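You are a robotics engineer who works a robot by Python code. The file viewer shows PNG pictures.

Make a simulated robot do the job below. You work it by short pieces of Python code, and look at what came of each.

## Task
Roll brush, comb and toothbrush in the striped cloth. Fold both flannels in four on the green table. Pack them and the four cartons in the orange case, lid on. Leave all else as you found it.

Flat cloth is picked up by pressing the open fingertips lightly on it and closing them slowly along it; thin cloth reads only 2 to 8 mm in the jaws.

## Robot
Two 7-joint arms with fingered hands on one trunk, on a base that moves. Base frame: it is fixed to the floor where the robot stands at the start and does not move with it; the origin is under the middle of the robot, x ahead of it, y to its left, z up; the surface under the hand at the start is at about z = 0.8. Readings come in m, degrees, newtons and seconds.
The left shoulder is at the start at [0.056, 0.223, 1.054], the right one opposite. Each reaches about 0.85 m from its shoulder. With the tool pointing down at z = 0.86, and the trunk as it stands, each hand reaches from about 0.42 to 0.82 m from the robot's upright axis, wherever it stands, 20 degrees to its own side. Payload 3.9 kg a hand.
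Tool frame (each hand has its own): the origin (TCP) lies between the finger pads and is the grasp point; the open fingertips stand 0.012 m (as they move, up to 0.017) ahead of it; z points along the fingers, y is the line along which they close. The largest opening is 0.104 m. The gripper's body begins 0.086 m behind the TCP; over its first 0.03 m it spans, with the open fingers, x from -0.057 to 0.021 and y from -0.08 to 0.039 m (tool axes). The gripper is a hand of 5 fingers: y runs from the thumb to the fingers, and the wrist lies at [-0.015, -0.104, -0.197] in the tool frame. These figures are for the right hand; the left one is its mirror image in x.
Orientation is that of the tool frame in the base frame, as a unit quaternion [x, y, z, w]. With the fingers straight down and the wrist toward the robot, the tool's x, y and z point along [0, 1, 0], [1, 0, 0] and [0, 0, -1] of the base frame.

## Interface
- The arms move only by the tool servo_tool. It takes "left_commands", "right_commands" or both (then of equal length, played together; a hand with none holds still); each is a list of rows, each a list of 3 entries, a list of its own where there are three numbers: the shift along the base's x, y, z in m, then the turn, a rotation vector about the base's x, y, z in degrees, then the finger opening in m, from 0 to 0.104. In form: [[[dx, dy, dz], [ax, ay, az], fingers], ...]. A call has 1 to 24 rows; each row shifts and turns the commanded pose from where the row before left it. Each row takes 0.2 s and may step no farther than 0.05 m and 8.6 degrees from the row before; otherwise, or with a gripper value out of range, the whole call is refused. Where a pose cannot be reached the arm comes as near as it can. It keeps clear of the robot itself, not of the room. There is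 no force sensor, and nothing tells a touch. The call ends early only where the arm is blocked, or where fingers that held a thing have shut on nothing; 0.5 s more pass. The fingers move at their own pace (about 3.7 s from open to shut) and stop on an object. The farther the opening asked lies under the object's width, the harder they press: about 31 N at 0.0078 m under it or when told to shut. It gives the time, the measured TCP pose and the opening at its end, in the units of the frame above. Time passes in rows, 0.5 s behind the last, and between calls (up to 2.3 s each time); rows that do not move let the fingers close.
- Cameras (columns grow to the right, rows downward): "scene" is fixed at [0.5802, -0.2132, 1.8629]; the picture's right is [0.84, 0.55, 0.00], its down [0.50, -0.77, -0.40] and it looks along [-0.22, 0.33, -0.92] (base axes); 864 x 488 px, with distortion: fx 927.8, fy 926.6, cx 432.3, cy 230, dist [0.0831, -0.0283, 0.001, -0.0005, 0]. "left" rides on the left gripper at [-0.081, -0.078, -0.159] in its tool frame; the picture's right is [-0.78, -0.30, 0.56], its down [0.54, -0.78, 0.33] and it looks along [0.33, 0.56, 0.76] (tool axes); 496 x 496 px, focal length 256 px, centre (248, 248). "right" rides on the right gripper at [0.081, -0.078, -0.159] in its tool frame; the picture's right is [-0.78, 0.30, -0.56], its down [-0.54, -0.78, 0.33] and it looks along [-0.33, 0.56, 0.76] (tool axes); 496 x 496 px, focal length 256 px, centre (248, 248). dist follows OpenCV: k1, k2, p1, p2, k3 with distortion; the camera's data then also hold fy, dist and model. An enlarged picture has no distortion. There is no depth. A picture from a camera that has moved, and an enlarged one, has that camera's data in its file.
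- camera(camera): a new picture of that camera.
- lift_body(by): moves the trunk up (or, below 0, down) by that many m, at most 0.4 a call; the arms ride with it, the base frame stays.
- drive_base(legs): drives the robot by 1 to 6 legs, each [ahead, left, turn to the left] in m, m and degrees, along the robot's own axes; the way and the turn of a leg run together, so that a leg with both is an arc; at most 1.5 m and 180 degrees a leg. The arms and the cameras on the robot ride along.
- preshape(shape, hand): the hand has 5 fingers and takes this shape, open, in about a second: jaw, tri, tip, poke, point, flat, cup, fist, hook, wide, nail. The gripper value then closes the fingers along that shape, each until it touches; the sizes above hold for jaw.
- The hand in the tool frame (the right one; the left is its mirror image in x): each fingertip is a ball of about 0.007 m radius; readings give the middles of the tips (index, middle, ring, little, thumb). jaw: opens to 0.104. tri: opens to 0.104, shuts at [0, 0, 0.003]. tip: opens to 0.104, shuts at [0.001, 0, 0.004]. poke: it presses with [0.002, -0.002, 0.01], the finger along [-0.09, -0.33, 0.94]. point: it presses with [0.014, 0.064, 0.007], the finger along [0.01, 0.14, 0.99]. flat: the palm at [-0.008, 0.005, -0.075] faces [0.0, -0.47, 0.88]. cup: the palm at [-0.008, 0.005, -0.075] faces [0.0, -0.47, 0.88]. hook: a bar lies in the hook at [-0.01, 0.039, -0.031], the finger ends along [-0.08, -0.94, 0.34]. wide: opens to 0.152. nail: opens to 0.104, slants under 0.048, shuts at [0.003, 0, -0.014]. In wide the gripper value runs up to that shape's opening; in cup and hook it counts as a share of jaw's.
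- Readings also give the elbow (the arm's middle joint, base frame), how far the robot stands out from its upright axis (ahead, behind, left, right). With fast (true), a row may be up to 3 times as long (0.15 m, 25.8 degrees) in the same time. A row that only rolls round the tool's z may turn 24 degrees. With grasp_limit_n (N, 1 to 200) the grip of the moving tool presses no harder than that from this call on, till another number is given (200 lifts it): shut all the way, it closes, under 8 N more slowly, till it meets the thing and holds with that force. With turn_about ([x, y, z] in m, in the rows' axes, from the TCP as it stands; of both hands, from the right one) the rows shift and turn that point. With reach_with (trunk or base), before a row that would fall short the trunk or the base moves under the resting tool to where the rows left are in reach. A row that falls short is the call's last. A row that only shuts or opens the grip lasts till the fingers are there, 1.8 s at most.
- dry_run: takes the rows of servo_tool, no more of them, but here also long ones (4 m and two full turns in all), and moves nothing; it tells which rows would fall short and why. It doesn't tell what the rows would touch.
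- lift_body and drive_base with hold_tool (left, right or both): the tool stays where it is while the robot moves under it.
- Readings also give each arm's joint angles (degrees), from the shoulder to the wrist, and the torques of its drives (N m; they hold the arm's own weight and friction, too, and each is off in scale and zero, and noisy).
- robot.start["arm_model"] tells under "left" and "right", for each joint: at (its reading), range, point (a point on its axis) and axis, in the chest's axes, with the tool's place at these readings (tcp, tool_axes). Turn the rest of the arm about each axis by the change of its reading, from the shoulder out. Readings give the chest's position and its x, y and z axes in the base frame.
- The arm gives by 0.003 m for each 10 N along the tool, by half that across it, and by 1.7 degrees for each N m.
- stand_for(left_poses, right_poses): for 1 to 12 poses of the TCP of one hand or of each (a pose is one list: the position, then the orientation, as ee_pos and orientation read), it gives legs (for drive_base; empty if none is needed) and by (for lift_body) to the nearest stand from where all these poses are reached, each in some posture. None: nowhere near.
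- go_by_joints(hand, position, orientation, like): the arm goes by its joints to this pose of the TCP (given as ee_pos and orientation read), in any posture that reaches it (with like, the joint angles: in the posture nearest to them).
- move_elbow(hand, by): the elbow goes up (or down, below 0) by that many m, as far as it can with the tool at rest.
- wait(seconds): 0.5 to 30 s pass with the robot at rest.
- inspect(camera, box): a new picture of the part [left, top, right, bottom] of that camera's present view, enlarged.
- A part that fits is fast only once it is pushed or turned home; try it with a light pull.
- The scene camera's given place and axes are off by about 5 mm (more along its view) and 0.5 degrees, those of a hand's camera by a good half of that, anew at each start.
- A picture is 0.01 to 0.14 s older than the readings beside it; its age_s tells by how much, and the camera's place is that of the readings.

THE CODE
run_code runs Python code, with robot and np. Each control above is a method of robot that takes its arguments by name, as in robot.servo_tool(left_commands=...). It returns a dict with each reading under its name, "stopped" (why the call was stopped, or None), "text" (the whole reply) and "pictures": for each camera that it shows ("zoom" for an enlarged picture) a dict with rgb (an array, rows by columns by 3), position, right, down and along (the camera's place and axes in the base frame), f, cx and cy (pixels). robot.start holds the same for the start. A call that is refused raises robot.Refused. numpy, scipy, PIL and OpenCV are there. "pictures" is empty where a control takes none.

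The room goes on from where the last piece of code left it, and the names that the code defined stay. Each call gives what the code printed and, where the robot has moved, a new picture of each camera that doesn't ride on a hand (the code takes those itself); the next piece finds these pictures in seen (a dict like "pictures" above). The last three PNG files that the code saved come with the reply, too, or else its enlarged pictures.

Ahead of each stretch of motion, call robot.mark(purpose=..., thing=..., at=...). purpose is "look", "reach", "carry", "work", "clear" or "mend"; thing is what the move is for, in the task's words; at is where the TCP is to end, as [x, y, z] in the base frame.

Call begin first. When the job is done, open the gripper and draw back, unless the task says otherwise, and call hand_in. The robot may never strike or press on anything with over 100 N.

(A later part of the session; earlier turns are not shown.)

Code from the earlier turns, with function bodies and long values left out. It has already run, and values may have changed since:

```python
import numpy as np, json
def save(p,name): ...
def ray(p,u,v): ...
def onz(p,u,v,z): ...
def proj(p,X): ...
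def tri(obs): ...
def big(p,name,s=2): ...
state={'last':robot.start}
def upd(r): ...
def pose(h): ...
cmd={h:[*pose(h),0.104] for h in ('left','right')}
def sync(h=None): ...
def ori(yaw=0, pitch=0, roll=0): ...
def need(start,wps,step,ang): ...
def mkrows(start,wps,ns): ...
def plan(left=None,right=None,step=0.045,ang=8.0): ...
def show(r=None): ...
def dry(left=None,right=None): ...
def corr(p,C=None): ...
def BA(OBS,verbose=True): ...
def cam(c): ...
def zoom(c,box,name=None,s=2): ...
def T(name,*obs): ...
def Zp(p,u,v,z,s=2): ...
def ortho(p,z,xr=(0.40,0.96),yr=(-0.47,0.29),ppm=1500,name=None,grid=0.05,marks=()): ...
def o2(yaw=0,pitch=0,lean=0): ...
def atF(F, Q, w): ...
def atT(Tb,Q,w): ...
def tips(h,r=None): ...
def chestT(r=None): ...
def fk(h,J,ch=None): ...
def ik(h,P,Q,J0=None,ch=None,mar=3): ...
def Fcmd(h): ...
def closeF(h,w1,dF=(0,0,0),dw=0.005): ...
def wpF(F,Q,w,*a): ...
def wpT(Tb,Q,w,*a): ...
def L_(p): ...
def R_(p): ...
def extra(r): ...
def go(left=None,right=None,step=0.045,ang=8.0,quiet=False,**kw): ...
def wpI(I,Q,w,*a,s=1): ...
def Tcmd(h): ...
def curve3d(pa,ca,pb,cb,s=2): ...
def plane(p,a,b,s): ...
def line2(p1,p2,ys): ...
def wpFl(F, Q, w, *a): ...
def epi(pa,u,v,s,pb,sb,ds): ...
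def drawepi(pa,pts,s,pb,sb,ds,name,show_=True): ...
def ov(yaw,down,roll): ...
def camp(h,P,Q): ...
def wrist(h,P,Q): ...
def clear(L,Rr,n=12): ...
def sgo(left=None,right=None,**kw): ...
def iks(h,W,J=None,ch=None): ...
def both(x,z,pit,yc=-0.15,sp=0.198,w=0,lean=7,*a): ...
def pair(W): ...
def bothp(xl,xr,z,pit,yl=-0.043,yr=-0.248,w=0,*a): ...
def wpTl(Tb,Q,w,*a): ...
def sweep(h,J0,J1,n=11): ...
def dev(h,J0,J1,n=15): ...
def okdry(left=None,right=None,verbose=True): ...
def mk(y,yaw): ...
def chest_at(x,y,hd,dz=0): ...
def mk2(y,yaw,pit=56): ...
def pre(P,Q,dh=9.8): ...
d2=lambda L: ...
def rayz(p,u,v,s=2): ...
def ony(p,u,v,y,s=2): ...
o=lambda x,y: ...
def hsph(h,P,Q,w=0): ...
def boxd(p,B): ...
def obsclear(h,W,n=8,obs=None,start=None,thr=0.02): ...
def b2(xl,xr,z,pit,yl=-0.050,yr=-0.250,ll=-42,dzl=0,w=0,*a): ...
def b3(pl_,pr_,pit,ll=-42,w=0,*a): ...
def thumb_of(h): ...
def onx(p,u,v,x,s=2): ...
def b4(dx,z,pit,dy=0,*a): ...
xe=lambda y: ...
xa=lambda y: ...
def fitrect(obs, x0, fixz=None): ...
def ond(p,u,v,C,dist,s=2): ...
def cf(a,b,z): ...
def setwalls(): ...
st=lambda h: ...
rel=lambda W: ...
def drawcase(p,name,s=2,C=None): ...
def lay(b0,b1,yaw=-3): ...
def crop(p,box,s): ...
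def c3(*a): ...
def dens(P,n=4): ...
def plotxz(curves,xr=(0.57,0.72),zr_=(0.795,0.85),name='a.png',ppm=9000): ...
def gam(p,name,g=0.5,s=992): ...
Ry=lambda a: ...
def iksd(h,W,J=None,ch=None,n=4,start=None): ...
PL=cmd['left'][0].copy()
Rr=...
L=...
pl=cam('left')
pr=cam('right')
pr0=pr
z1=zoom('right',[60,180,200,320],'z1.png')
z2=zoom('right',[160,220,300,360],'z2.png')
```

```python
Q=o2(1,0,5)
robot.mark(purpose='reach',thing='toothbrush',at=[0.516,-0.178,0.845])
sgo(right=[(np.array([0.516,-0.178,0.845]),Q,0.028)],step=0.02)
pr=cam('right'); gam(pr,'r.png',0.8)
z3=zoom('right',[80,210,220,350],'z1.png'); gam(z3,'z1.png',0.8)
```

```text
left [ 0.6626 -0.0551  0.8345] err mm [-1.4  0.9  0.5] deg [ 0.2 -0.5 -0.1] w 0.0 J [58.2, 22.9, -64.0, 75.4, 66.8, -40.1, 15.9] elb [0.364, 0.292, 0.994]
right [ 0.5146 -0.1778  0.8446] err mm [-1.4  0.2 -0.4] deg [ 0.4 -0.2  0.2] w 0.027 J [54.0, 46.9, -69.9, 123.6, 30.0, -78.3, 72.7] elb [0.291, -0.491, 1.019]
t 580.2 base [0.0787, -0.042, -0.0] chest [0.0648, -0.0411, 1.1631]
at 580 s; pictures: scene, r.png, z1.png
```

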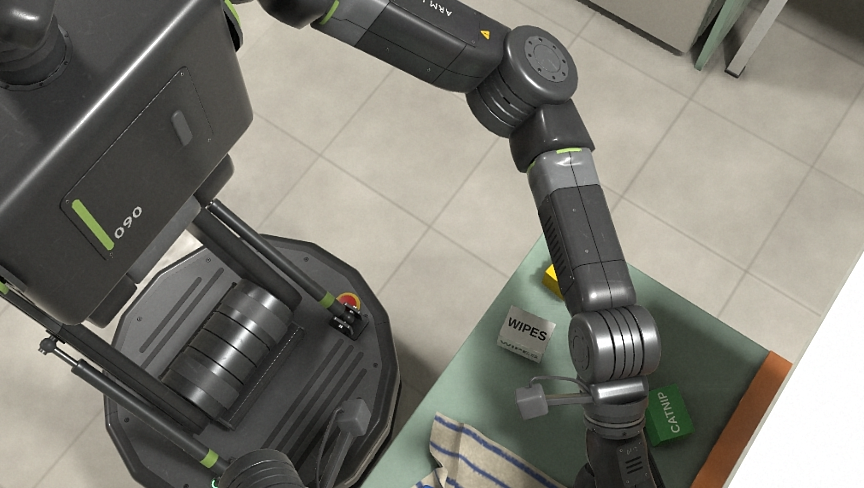

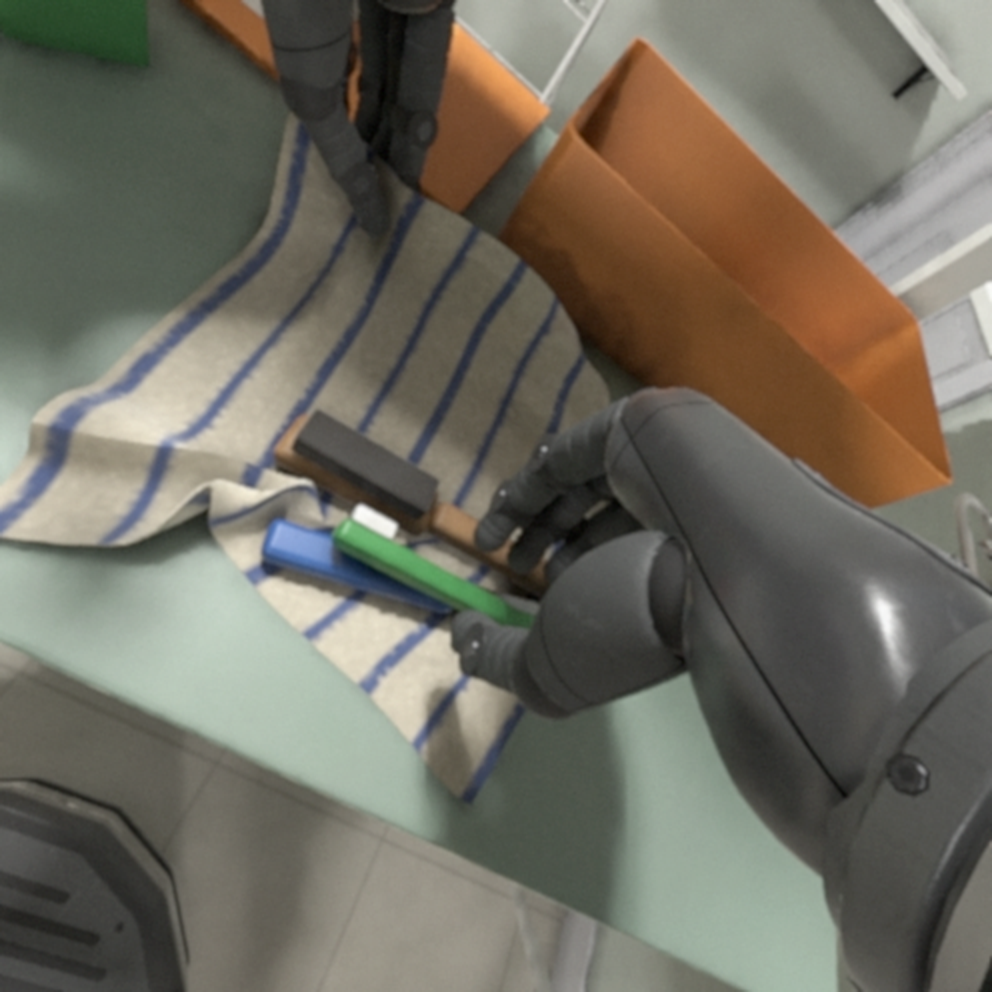

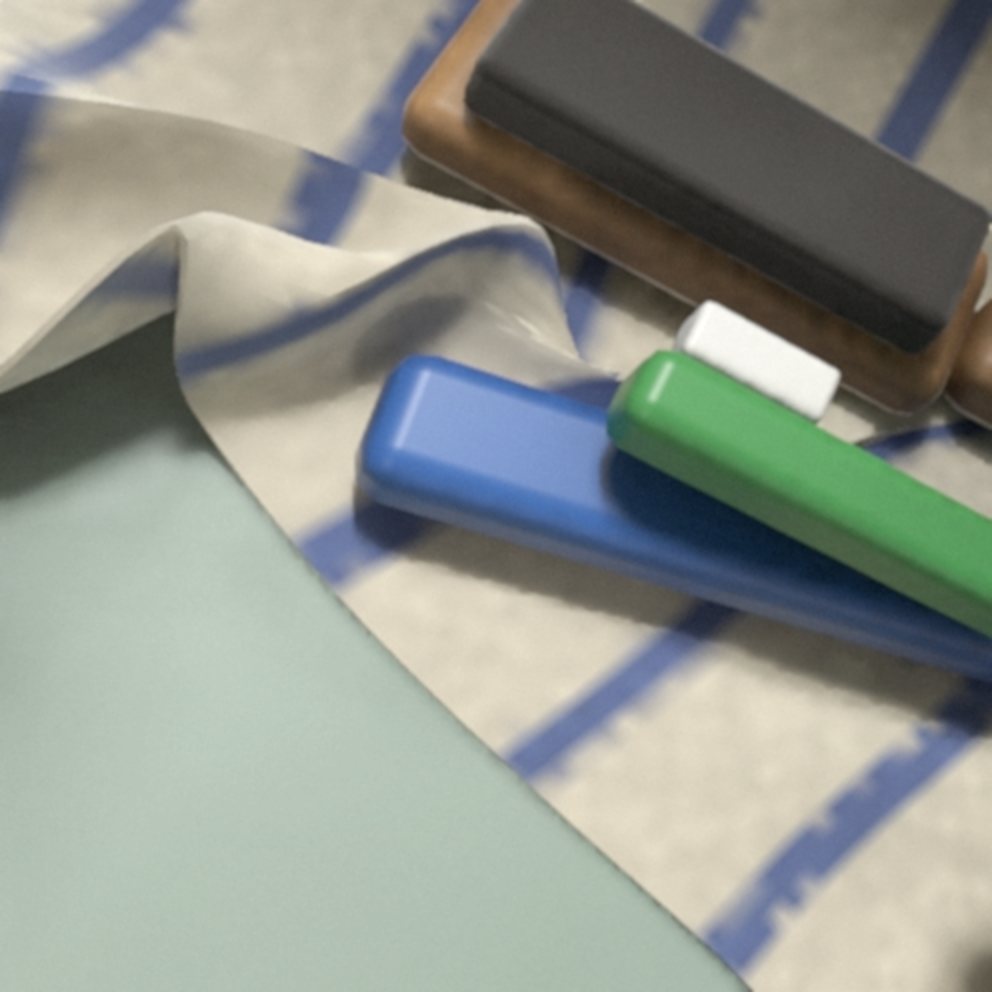

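```python
T('tb bristle corner L',(z1,598,411,2),(z3,709,301,2))
T('tb bristle corner R',(z1,725,477,2),(z3,839,373,2))
T('brush bristle near-left top',(z1,385,200,2),(z3,470,78,2))
T('comb handle top-left near',(z1,303,540,2),(z3,395,447,2))
T('comb handle top-left far',(z1,338,470,2),(z3,427,372,2))
for z in (0.815,0.82,0.823):
    print(z,'tb top ridge',Zp(z1,560,480,z).round(4),Zp(z2,100,325,z).round(4),Zp(z2,450,505,z).round(4),Zp(z2,740,650,z).round(4))
for z in (0.806,0.81):
    print(z,'comb spine end',Zp(z2,722,527,z).round(4),'teeth tips',Zp(z2,247,535,z).round(4),Zp(z2,520,612,z).round(4),'handle end near',Zp(z2,200,478,z).round(4))
for z in (0.81,0.814): print(z,'brush handle',Zp(z2,210,135,z).round(4),Zp(z2,170,195,z).round(4),Zp(z2,695,410,z).round(4),Zp(z2,660,470,z).round(4))
```

```text
tb bristle corner L [ 0.5191 -0.1231  0.8404] [[0.1, -0.5], [-0.2, 0.6]]
tb bristle corner R [ 0.5213 -0.1385  0.8367] [[0.0, -0.2], [-0.1, 0.2]]
brush bristle near-left top [ 0.5313 -0.0912  0.8339] [[-1.0, 2.3], [1.1, -2.6]]
comb handle top-left near [ 0.4941 -0.1054  0.8308] [[0.5, -0.8], [-0.6, 0.9]]
comb handle top-left far [ 0.5023 -0.104   0.8308] [[-0.4, 0.3], [0.3, -0.4]]
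0.815 tb top ridge [ 0.5204 -0.1223  0.815 ] [ 0.5212 -0.1561  0.815 ] [ 0.5226 -0.2093  0.815 ] [ 0.5245 -0.2589  0.815 ]
0.82 tb top ridge [ 0.5182 -0.1226  0.82  ] [ 0.519  -0.1557  0.82  ] [ 0.5204 -0.2076  0.82  ] [ 0.5223 -0.2561  0.82  ]
0.823 tb top ridge [ 0.5169 -0.1228  0.823 ] [ 0.5178 -0.1554  0.823 ] [ 0.5191 -0.2066  0.823 ] [ 0.521  -0.2545  0.823 ]
0.806 comb spine end [ 0.5451 -0.2549  0.806 ] teeth tips [ 0.5088 -0.1872  0.806 ] [ 0.5173 -0.2279  0.806 ] handle end near [ 0.5127 -0.1781  0.806 ]
0.81 comb spine end [ 0.543  -0.2528  0.81  ] teeth tips [ 0.5073 -0.1863  0.81  ] [ 0.5157 -0.2263  0.81  ] handle end near [ 0.5112 -0.1774  0.81  ]
0.81 brush handle [ 0.5566 -0.1571  0.81  ] [ 0.5452 -0.1563  0.81  ] [ 0.5584 -0.2424  0.81  ] [ 0.5462 -0.24    0.81  ]
0.814 brush handle [ 0.5543 -0.1567  0.814 ] [ 0.5431 -0.156   0.814 ] [ 0.556  -0.2406  0.814 ] [ 0.5441 -0.2382  0.814 ]
at 580 s; pictures: none, as the robot has not moved
```

```python
T('edge stripe4 a',(z1,222,636,2),(z3,300,546,2))
T('edge stripe4 b',(z1,257,672,2),(z3,335,588,2))
T('edge stripe5 a',(z1,420,825,2),(z3,503,762,2))
T('corner',(pr0,390,741,2),(pr,468,801,2))
print(z1['position'],z3['position'],pr0['position'],pr['position'])
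pl=cam('left'); zl=zoom('left',[376,260,496,400],'z2.png'); gam(zl,'z2.png',0.8); print(zl['rgb'].shape)
```

```text
edge stripe4 a [ 0.4862 -0.1023  0.8138] [[1.1, -1.4], [-1.2, 1.6]]
edge stripe4 b [ 0.4844 -0.1072  0.8129] [[0.7, -0.9], [-0.8, 1.0]]
edge stripe5 a [ 0.4776 -0.1304  0.8098] [[-0.3, 0.2], [0.2, -0.2]]
corner [ 0.4503 -0.2131  0.8112] [[0.3, -0.4], [-0.3, 0.5]]
[ 0.4249 -0.1351  1.0386] [ 0.4352 -0.1138  1.0101] [ 0.4249 -0.1351  1.0386] [ 0.4352 -0.1138  1.0101]
(496, 496, 3)
at 580 s; pictures: z2.png
```

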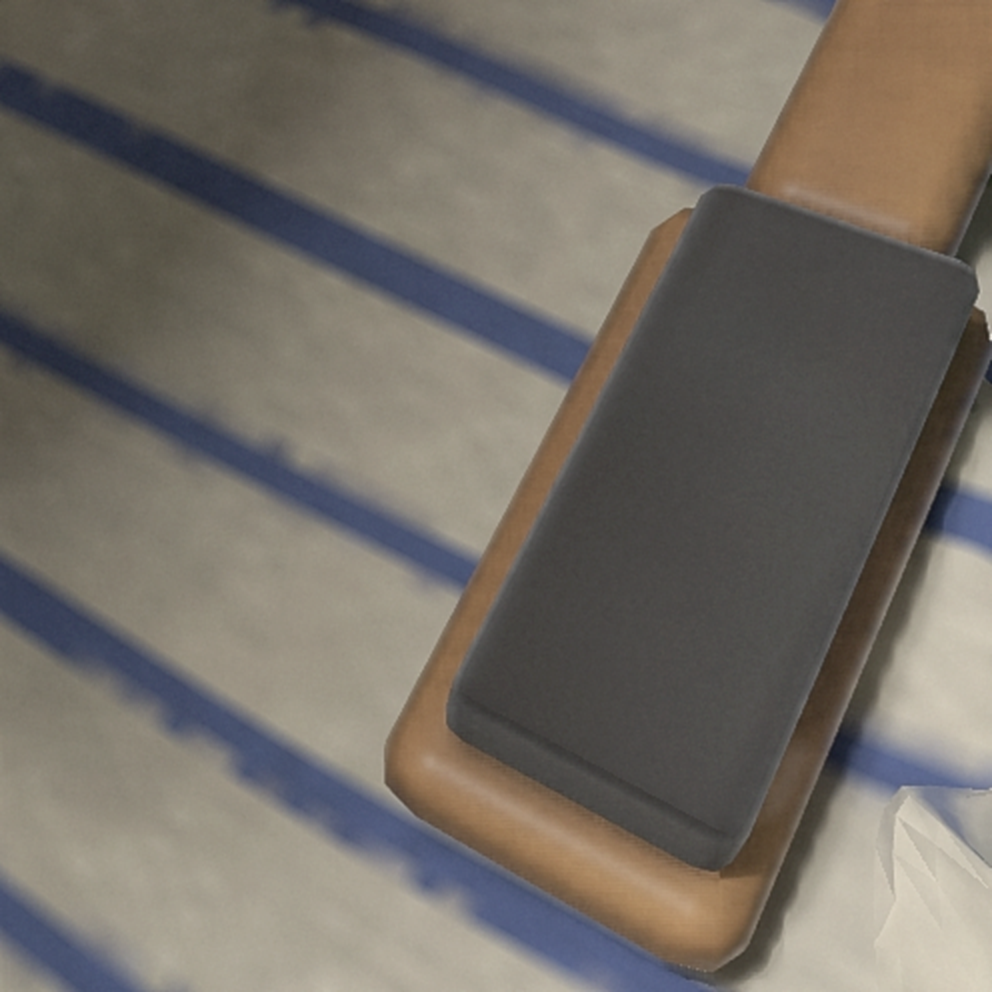

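```python
Q=o2(2,0,5)
robot.mark(purpose='reach',thing='toothbrush',at=[0.519,-0.178,0.8225])
sgo(right=[(np.array([0.519,-0.178,0.832]),Q,0.02,0.02,2),(np.array([0.519,-0.178,0.8225]),Q,0.02,0.005)])
pr=cam('right')
z3=zoom('right',[170,230,310,370],'z1.png'); gam(z3,'z1.png',0.8)
```

```text
left [ 0.6625 -0.0551  0.8345] err mm [-1.5  0.9  0.5] deg [ 0.2 -0.5 -0.1] w 0.0 J [58.2, 22.9, -64.0, 75.3, 66.9, -40.1, 15.9] elb [0.364, 0.292, 0.994]
right [ 0.5175 -0.1781  0.822 ] err mm [-1.5 -0.1 -0.5] deg [ 0.  -0.4 -0.2] w 0.0188 J [51.8, 46.4, -71.1, 121.1, 27.0, -75.3, 72.1] elb [0.286, -0.489, 1.01]
t 581.6 base [0.0787, -0.042, 0.1] chest [0.0646, -0.0412, 1.1631]
at 582 s; pictures: scene, z1.png
```

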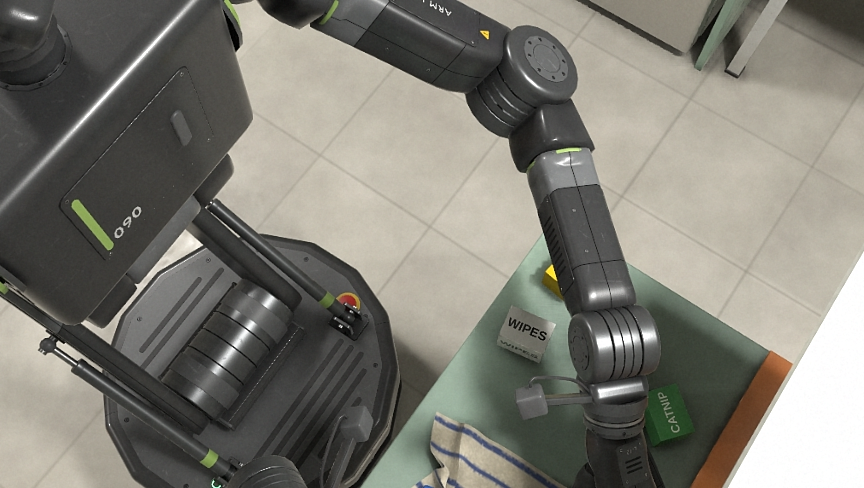

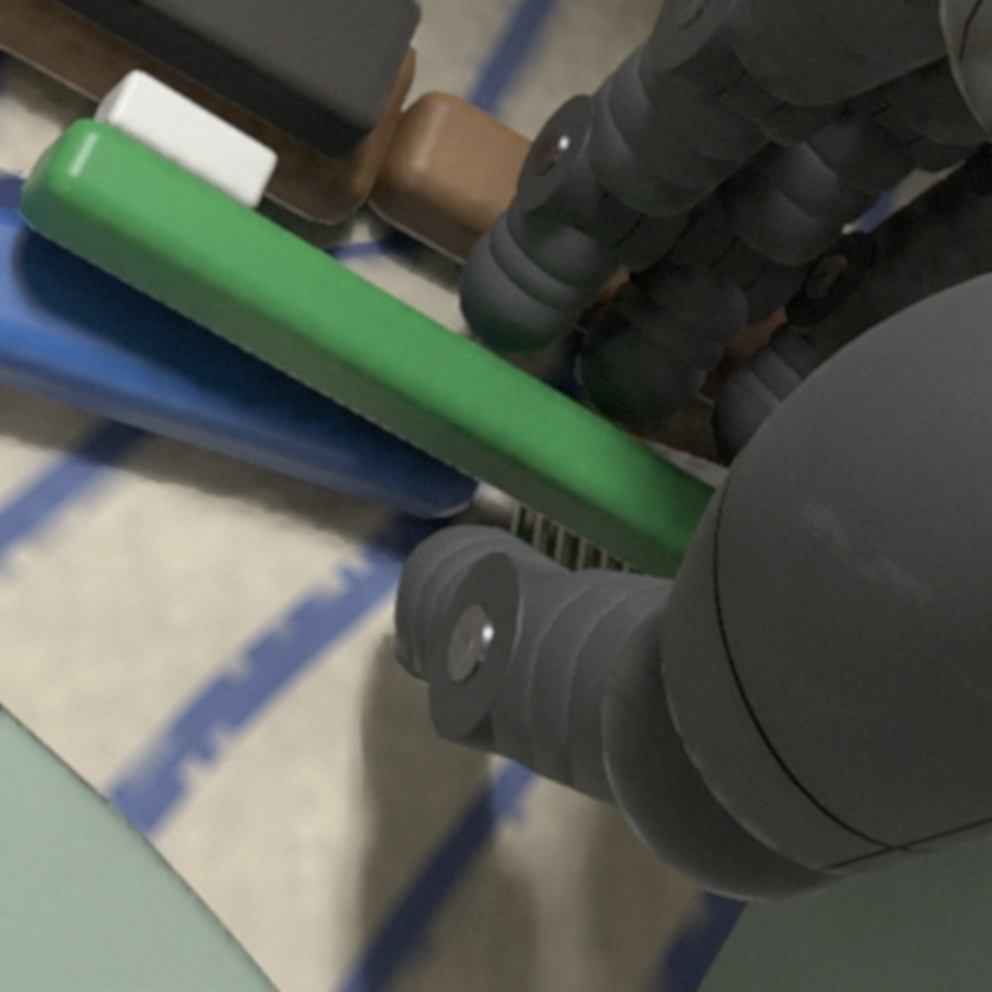

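```python
P=np.array([0.520,-0.178,0.8222])
robot.mark(purpose='carry',thing='toothbrush',at=[0.522,-0.175,0.842])
go(right=[(P,Q,0.0,0.02,1),(P,Q,0.0,0.02,2)],grasp_limit_n=8,quiet=True); print(state['last']['text'][:0], pose('right'))
go(right=[(P+[0,0,0.008],Q,0.0,0.004),(P+[0.003,0.003,0.02],Q,0.0,0.008)])
pr=cam('right'); gam(pr,'r.png',0.8)
```

```text
(array([ 0.5184, -0.1783,  0.8217]), Rotation.from_matrix(array([[-0.0326,  0.9995,  0.0014],
                            [ 0.9956,  0.0324,  0.0876],
                            [ 0.0875,  0.0042, -0.9962]])))
left [ 0.6626 -0.055   0.8344] err mm [-1.4  1.   0.4] deg [ 0.2 -0.5 -0.1] w 0.0 J [58.2, 22.9, -64.0, 75.3, 66.9, -40.1, 15.9] elb [0.364, 0.292, 0.994]
right [ 0.5216 -0.1752  0.8419] err mm [-1.4 -0.2 -0.3] deg [ 0.  -0.2 -0.1] w 0.0051 J [53.9, 45.9, -69.6, 121.9, 29.8, -77.8, 71.2] elb [0.294, -0.487, 1.016]
t 584.5 base [0.0787, -0.042, 0.1] chest [0.0648, -0.0411, 1.1631]
at 585 s; pictures: scene, r.png
```

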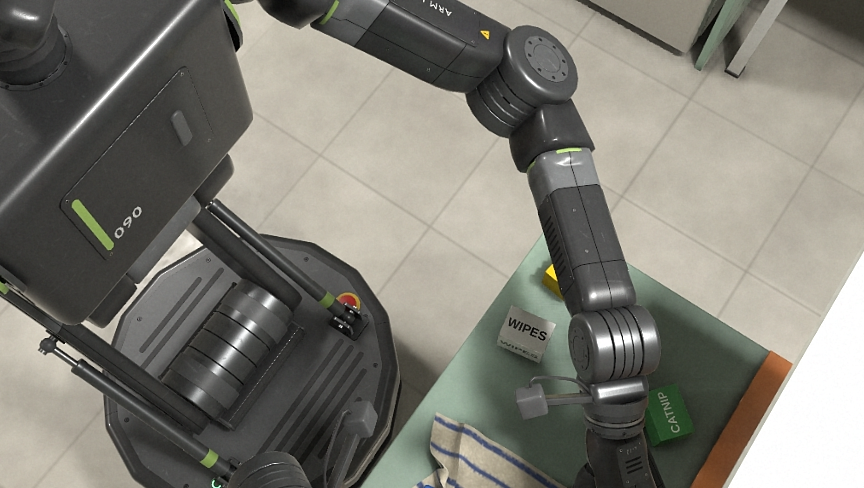

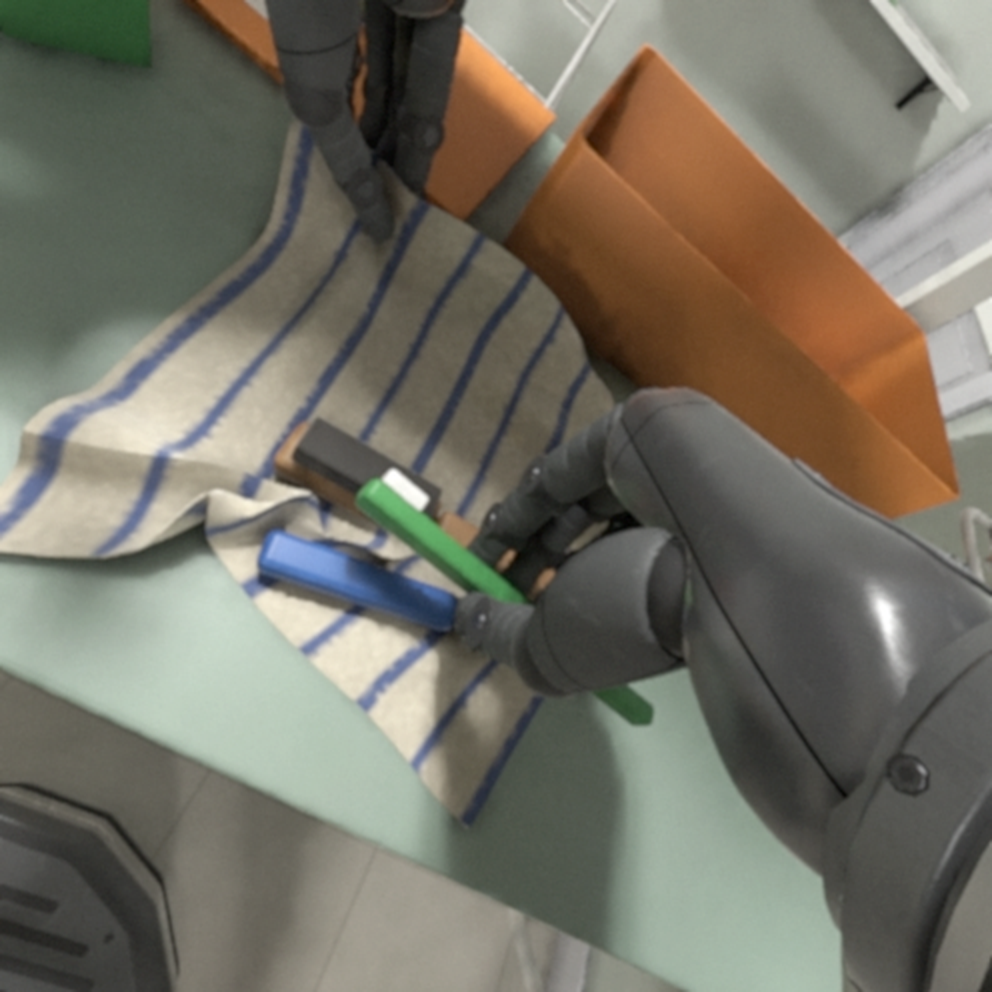

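```python
def rodfit(p,uv1,uv2,Pm,Lr,s=2):
    best=None
    for z1_ in np.arange(0.80,0.90,0.0005):
        A=Zp(p,*uv1,z1_,s)
        for z2_ in np.arange(0.80,0.90,0.001):
            B=Zp(p,*uv2,z2_,s); d=(B-A)/np.linalg.norm(B-A)
            e=np.linalg.norm(np.cross(Pm-A,d))**2+(np.linalg.norm(B-A)-Lr)**2
            if best is None or e<best[0]: best=(e,A,B)
    return best
Pm=pose('right')[0]+pose('right')[1].apply([0,0,0.004])
for Lr in (0.145,0.15,0.155):
    e,A,B=rodfit(pr,(365,490),(648,714),Pm,Lr); d=A-B
    print(Lr,np.sqrt(e).round(4),A.round(4),B.round(4),'yaw',np.degrees(np.arctan2(-d[0],d[1])).round(1),'slope',np.degrees(np.arcsin(d[2]/np.linalg.norm(d))).round(1))
```

```text
0.145 0.0015 [ 0.5307 -0.119   0.839 ] [ 0.5107 -0.2623  0.838 ] yaw -7.9 slope 0.4
0.15 0.0015 [ 0.5289 -0.1188  0.8425] [ 0.5132 -0.2676  0.832 ] yaw -6.0 slope 4.0
0.155 0.0015 [ 0.5273 -0.1187  0.8455] [ 0.5153 -0.2721  0.827 ] yaw -4.5 slope 6.9
at 585 s; pictures: none, as the robot has not moved
```

```python
Qp=o2(8,0,1.5)
Rr=[(np.array([0.56,-0.145,0.847]),o2(5,0,3),0),(np.array([0.598,-0.119,0.835]),Qp,0),(np.array([0.601,-0.118,0.8135]),Qp,0,0.008)]
clear(None,Rr); print(okdry(None,Rr))
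```

```text
least gap (np.float64(0.019), 'cam', 'cam', 2.27) largest TCP distance 0.180
True
at 585 s; pictures: scene
```

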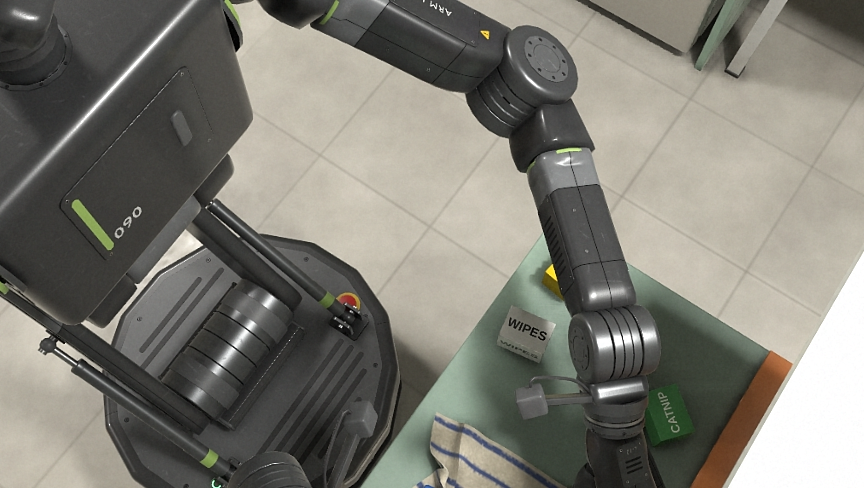

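```python
PL=cmd['left'][0].copy()
L=[(PL,o2(-30,10,-26),0),(PL+[0,0,-0.002],o2(-30,10,-28),0),(PL+[0,0,-0.003],o2(-30,10,-28),0)]
robot.mark(purpose='carry',thing='toothbrush',at=[0.601,-0.118,0.8135])
sgo(left=L,right=Rr,step=0.025)
pl=cam('left'); pr=cam('right'); gam(pl,'l.png',0.8); gam(pr,'r.png',0.8)
ortho(pl,0.81,(0.50,0.72),(-0.30,0.02),2600,'ol.png',0.02)
```

```text
left [ 0.6625 -0.0546  0.8315] err mm [-1.5  1.4  0.5] deg [ 0.2 -0.3 -0.2] w 0.0 J [57.7, 22.8, -63.3, 71.8, 77.0, -38.9, 8.5] elb [0.363, 0.292, 0.992]
right [ 0.5994 -0.1182  0.8129] err mm [-1.6 -0.2 -0.6] deg [0.  0.1 0.1] w 0.0049 J [59.2, 30.8, -73.3, 99.7, 31.0, -71.4, 60.5] elb [0.347, -0.416, 1.006]
t 586.4 base [0.0787, -0.042, 0.1] chest [0.0652, -0.0406, 1.1633]
at 587 s; pictures: scene, l.png, r.png, ol.png
```

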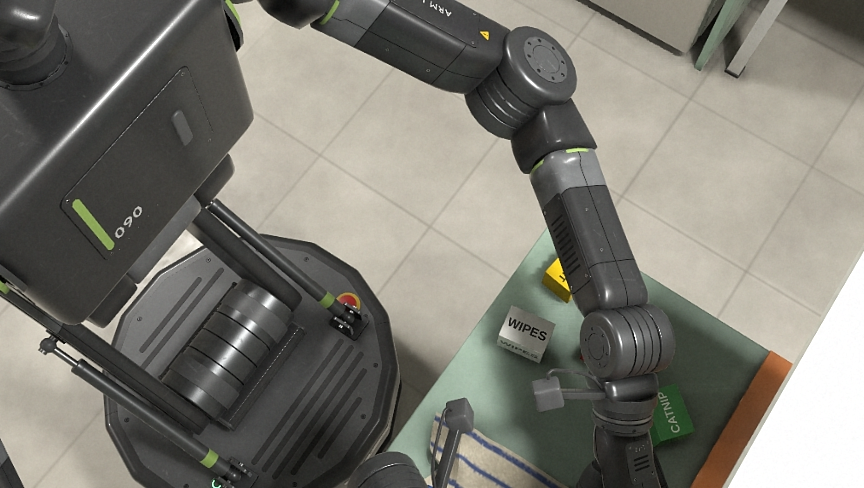

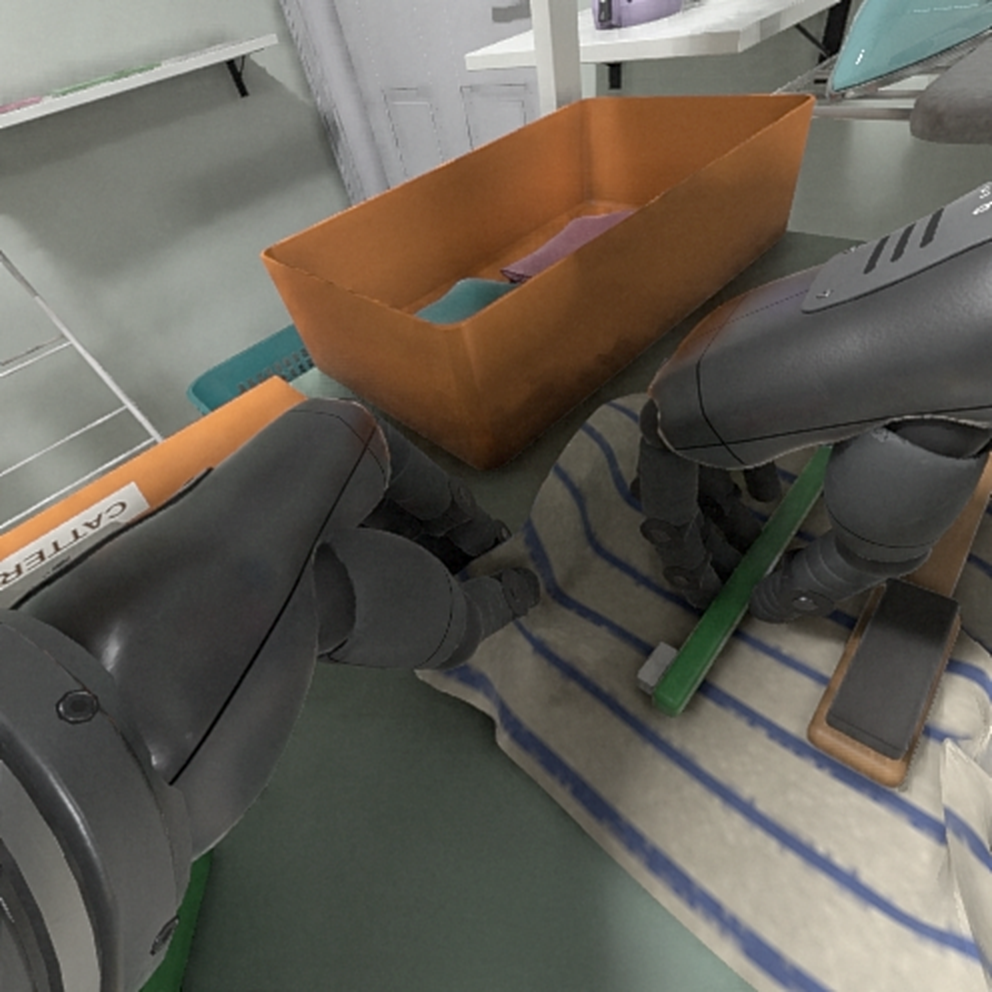

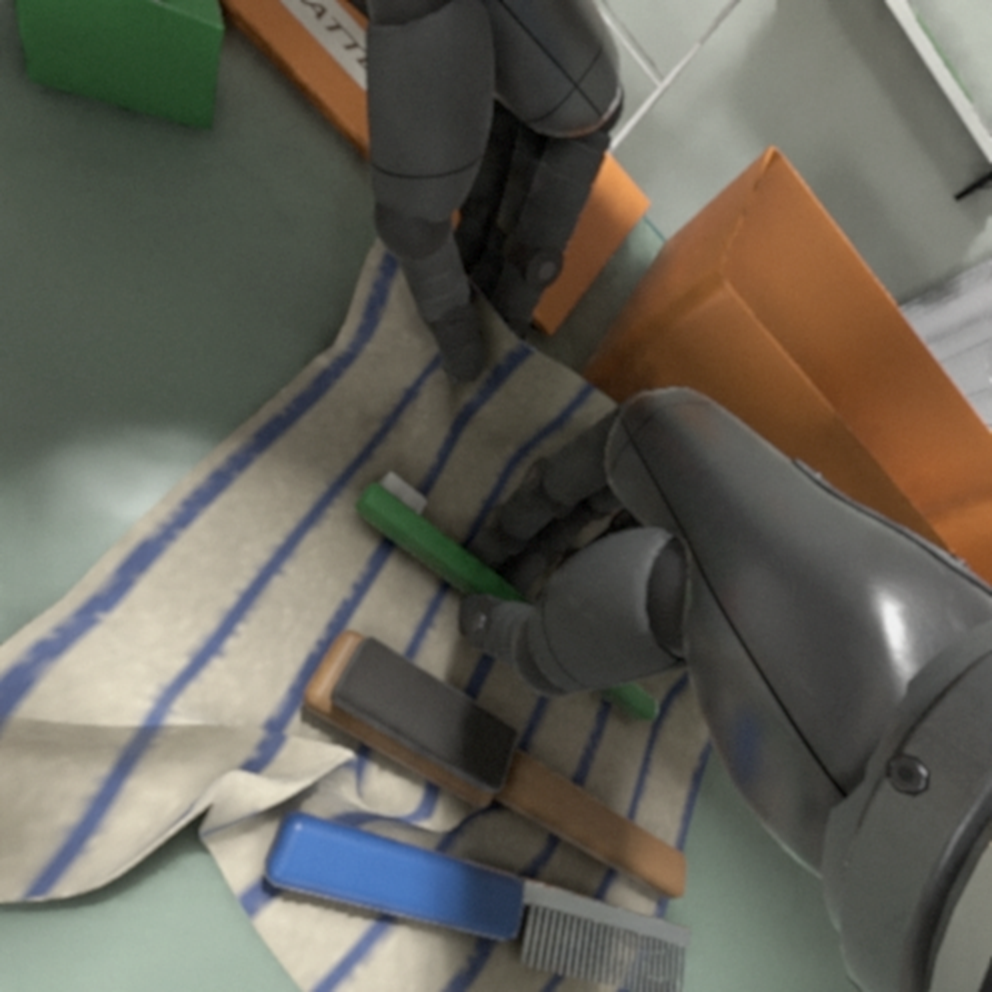

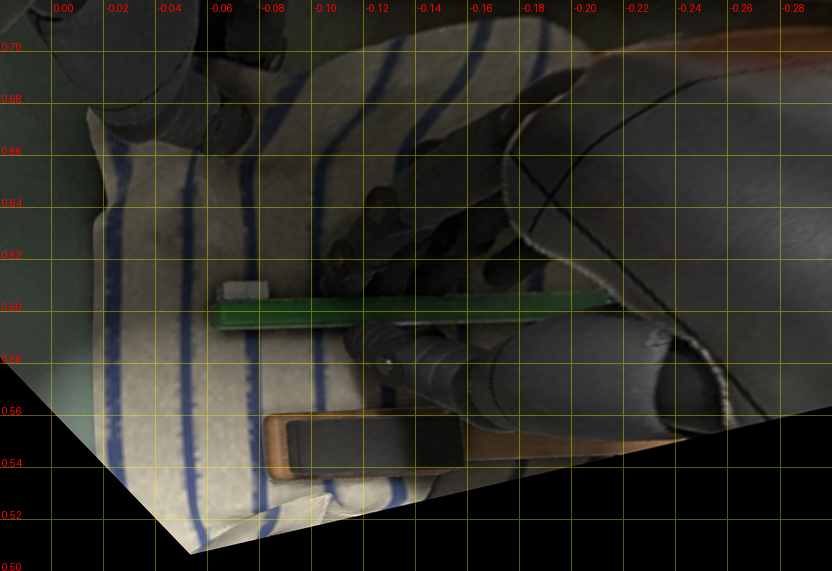

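```python
T('bristle far-left',(pl,829,711,2),(pr,366,638,2))
T('bristle near-left',(pl,904,746,2),(pr,335,692,2))
T('bristle near-right',(pl,958,600,2),(pr,499,781,2))
ortho(pr,0.811,(0.44,0.66),(-0.30,0.0),3000,'or.png',0.02)
zz=zoom('right',[110,300,306,496],'z1.png'); gam(zz,'z1.png',0.8)
```

```text
bristle far-left [ 0.558  -0.0899  0.8171] [[0.4, 1.9], [1.8, -0.3]]
bristle near-left [ 0.5398 -0.0895  0.8231] [[0.8, 2.4], [2.2, -0.4]]
bristle near-right [ 0.5432 -0.146   0.8251] [[0.0, 0.3], [0.3, -0.0]]
at 587 s; pictures: or.png, z1.png
```

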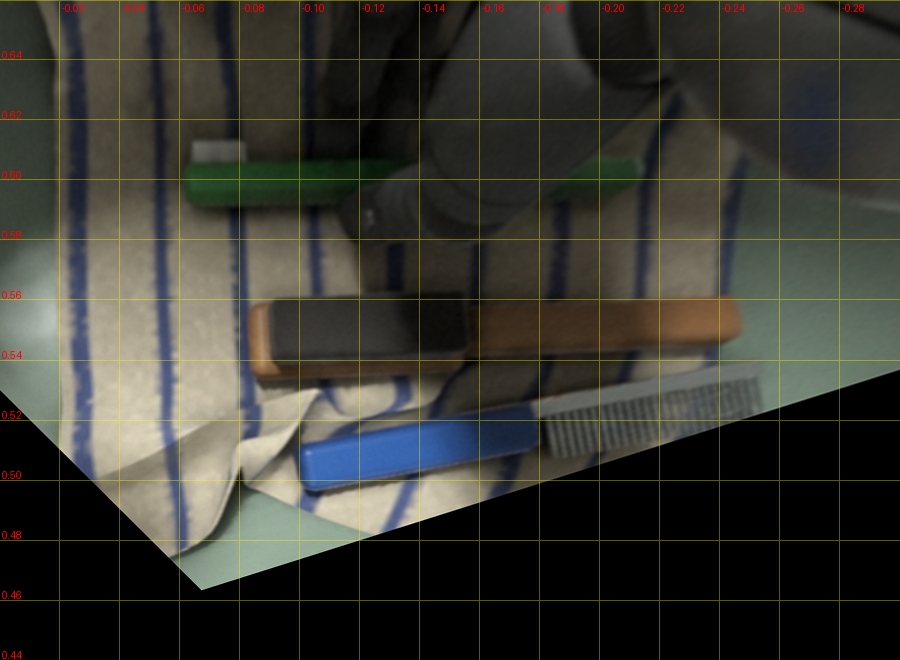

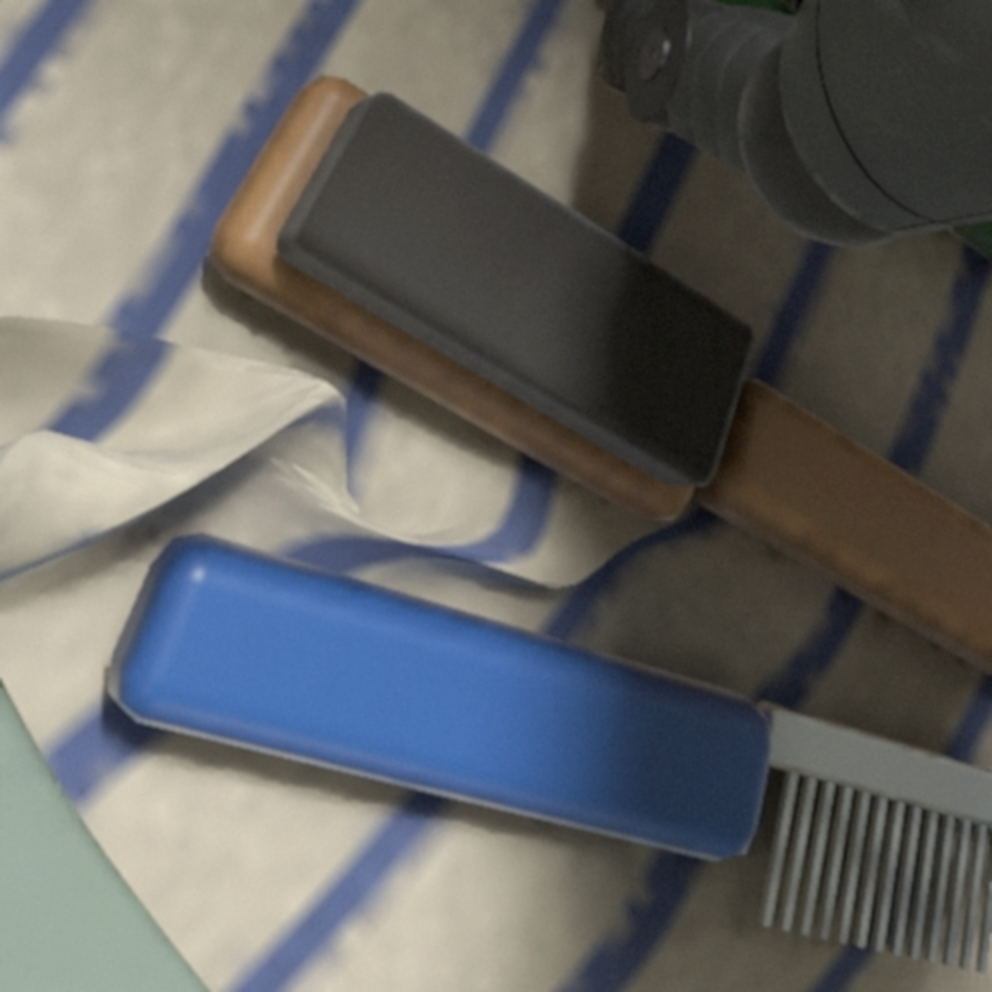

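```python
Qb=o2(1.5,0,4)
robot.mark(purpose='reach',thing='brush',at=[0.5515,-0.134,0.8215])
Rr=[(np.array([0.601,-0.118,0.814]),Qp,0.016,0.02,2),(np.array([0.599,-0.119,0.832]),Qp,0.02,0.012),(np.array([0.575,-0.127,0.843]),o2(5,0,3),0.034),(np.array([0.5525,-0.134,0.838]),Qb,0.036,0.02,2),(np.array([0.5515,-0.134,0.8215]),Qb,0.036,0.008)]
sgo(right=Rr,step=0.025)
pl=cam('left'); pr=cam('right'); gam(pl,'l.png',0.8); gam(pr,'r.png',0.8)
```

```text
left [ 0.6622 -0.0548  0.8312] err mm [-1.8  1.2  0.2] deg [ 0.2 -0.3 -0.2] w 0.0 J [57.8, 22.8, -63.3, 72.0, 76.9, -38.9, 8.7] elb [0.363, 0.292, 0.991]
right [ 0.55   -0.1339  0.8213] err mm [-1.5  0.1 -0.2] deg [ 0.1 -0.3 -0.1] w 0.0346 J [55.5, 36.4, -72.5, 112.7, 26.8, -78.4, 71.9] elb [0.324, -0.444, 0.999]
t 589.7 base [0.0787, -0.042, 0.1] chest [0.0652, -0.0409, 1.1622]
at 590 s; pictures: scene, l.png, r.png
```

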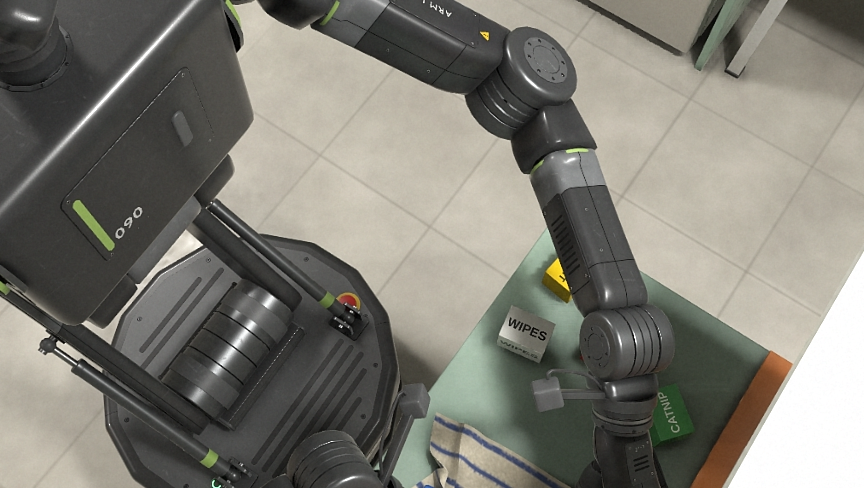

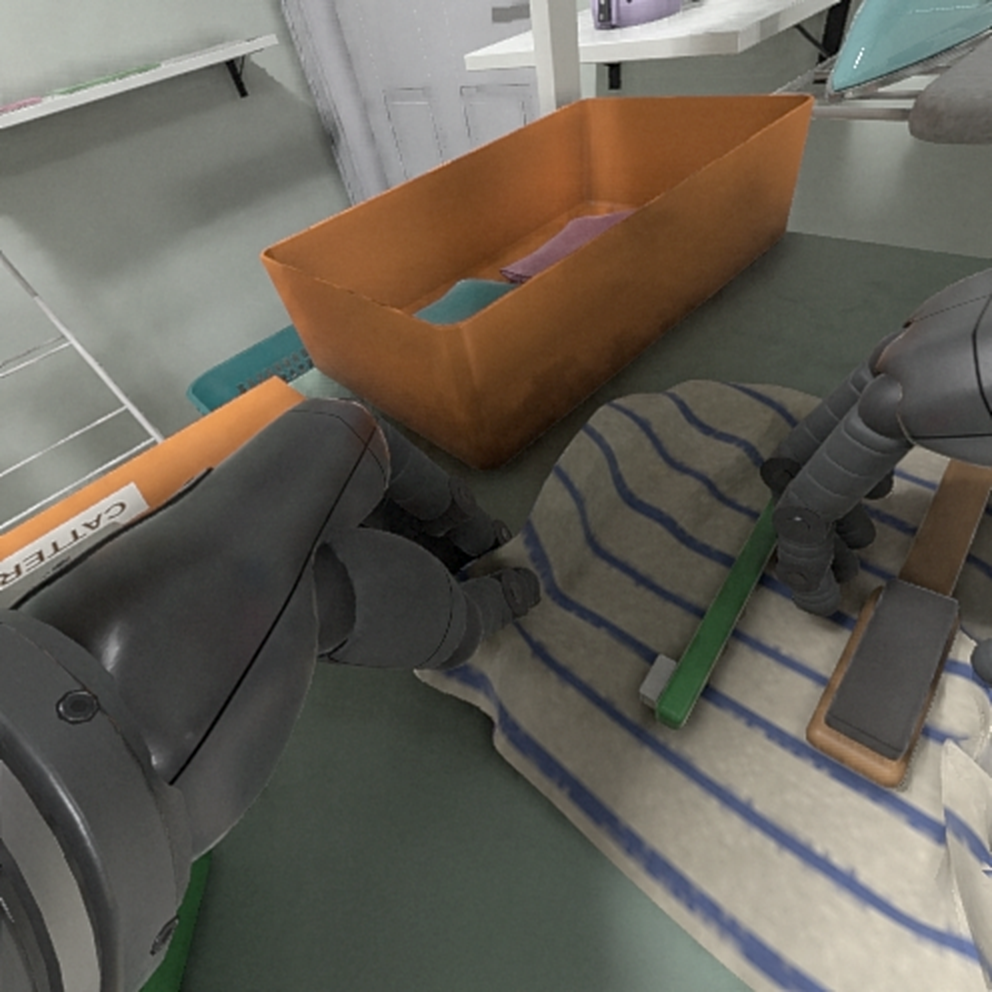

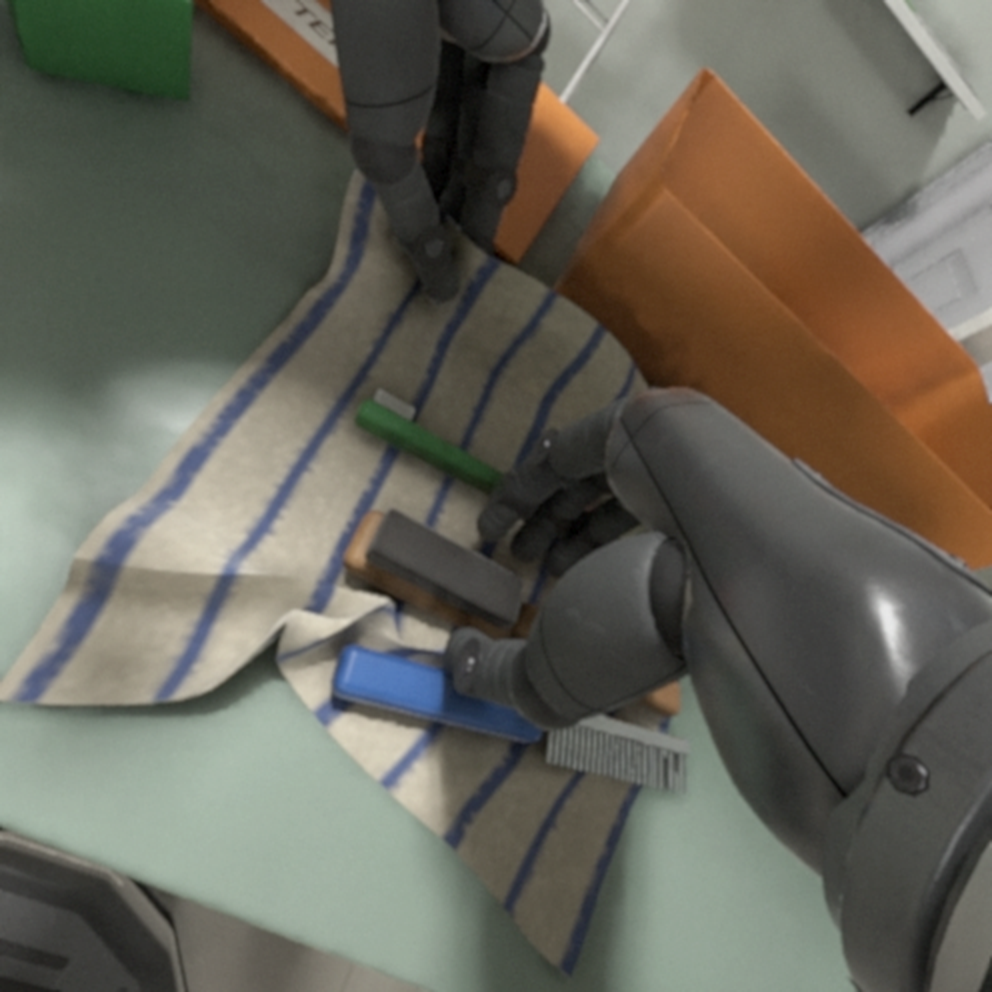

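```python
P=np.array([0.5515,-0.134,0.8208])
robot.mark(purpose='carry',thing='brush',at=[0.5605,-0.101,0.821])
go(right=[(P,Qb,0.0,0.02,1),(P,Qb,0.0,0.02,2)],grasp_limit_n=10,quiet=True)
go(right=[(P+[0.001,0.001,0.008],Qb,0.0,0.004)])
pl=cam('left'); pr=cam('right'); gam(pl,'l.png',0.8); gam(pr,'r.png',0.8)
```

```text
left [ 0.6621 -0.0547  0.8312] err mm [-1.9  1.3  0.2] deg [ 0.2 -0.3 -0.2] w 0.0 J [57.8, 22.8, -63.3, 72.0, 76.9, -38.9, 8.7] elb [0.363, 0.292, 0.991]
right [ 0.5511 -0.1327  0.8285] err mm [-1.4  0.3 -0.3] deg [ 0.1 -0.3 -0.1] w 0.0131 J [56.2, 36.1, -72.0, 113.0, 27.6, -79.4, 71.6] elb [0.327, -0.442, 1.001]
t 592.5 base [0.0787, -0.042, -0.0] chest [0.0652, -0.0408, 1.1622]
at 592 s; pictures: scene, l.png, r.png
```

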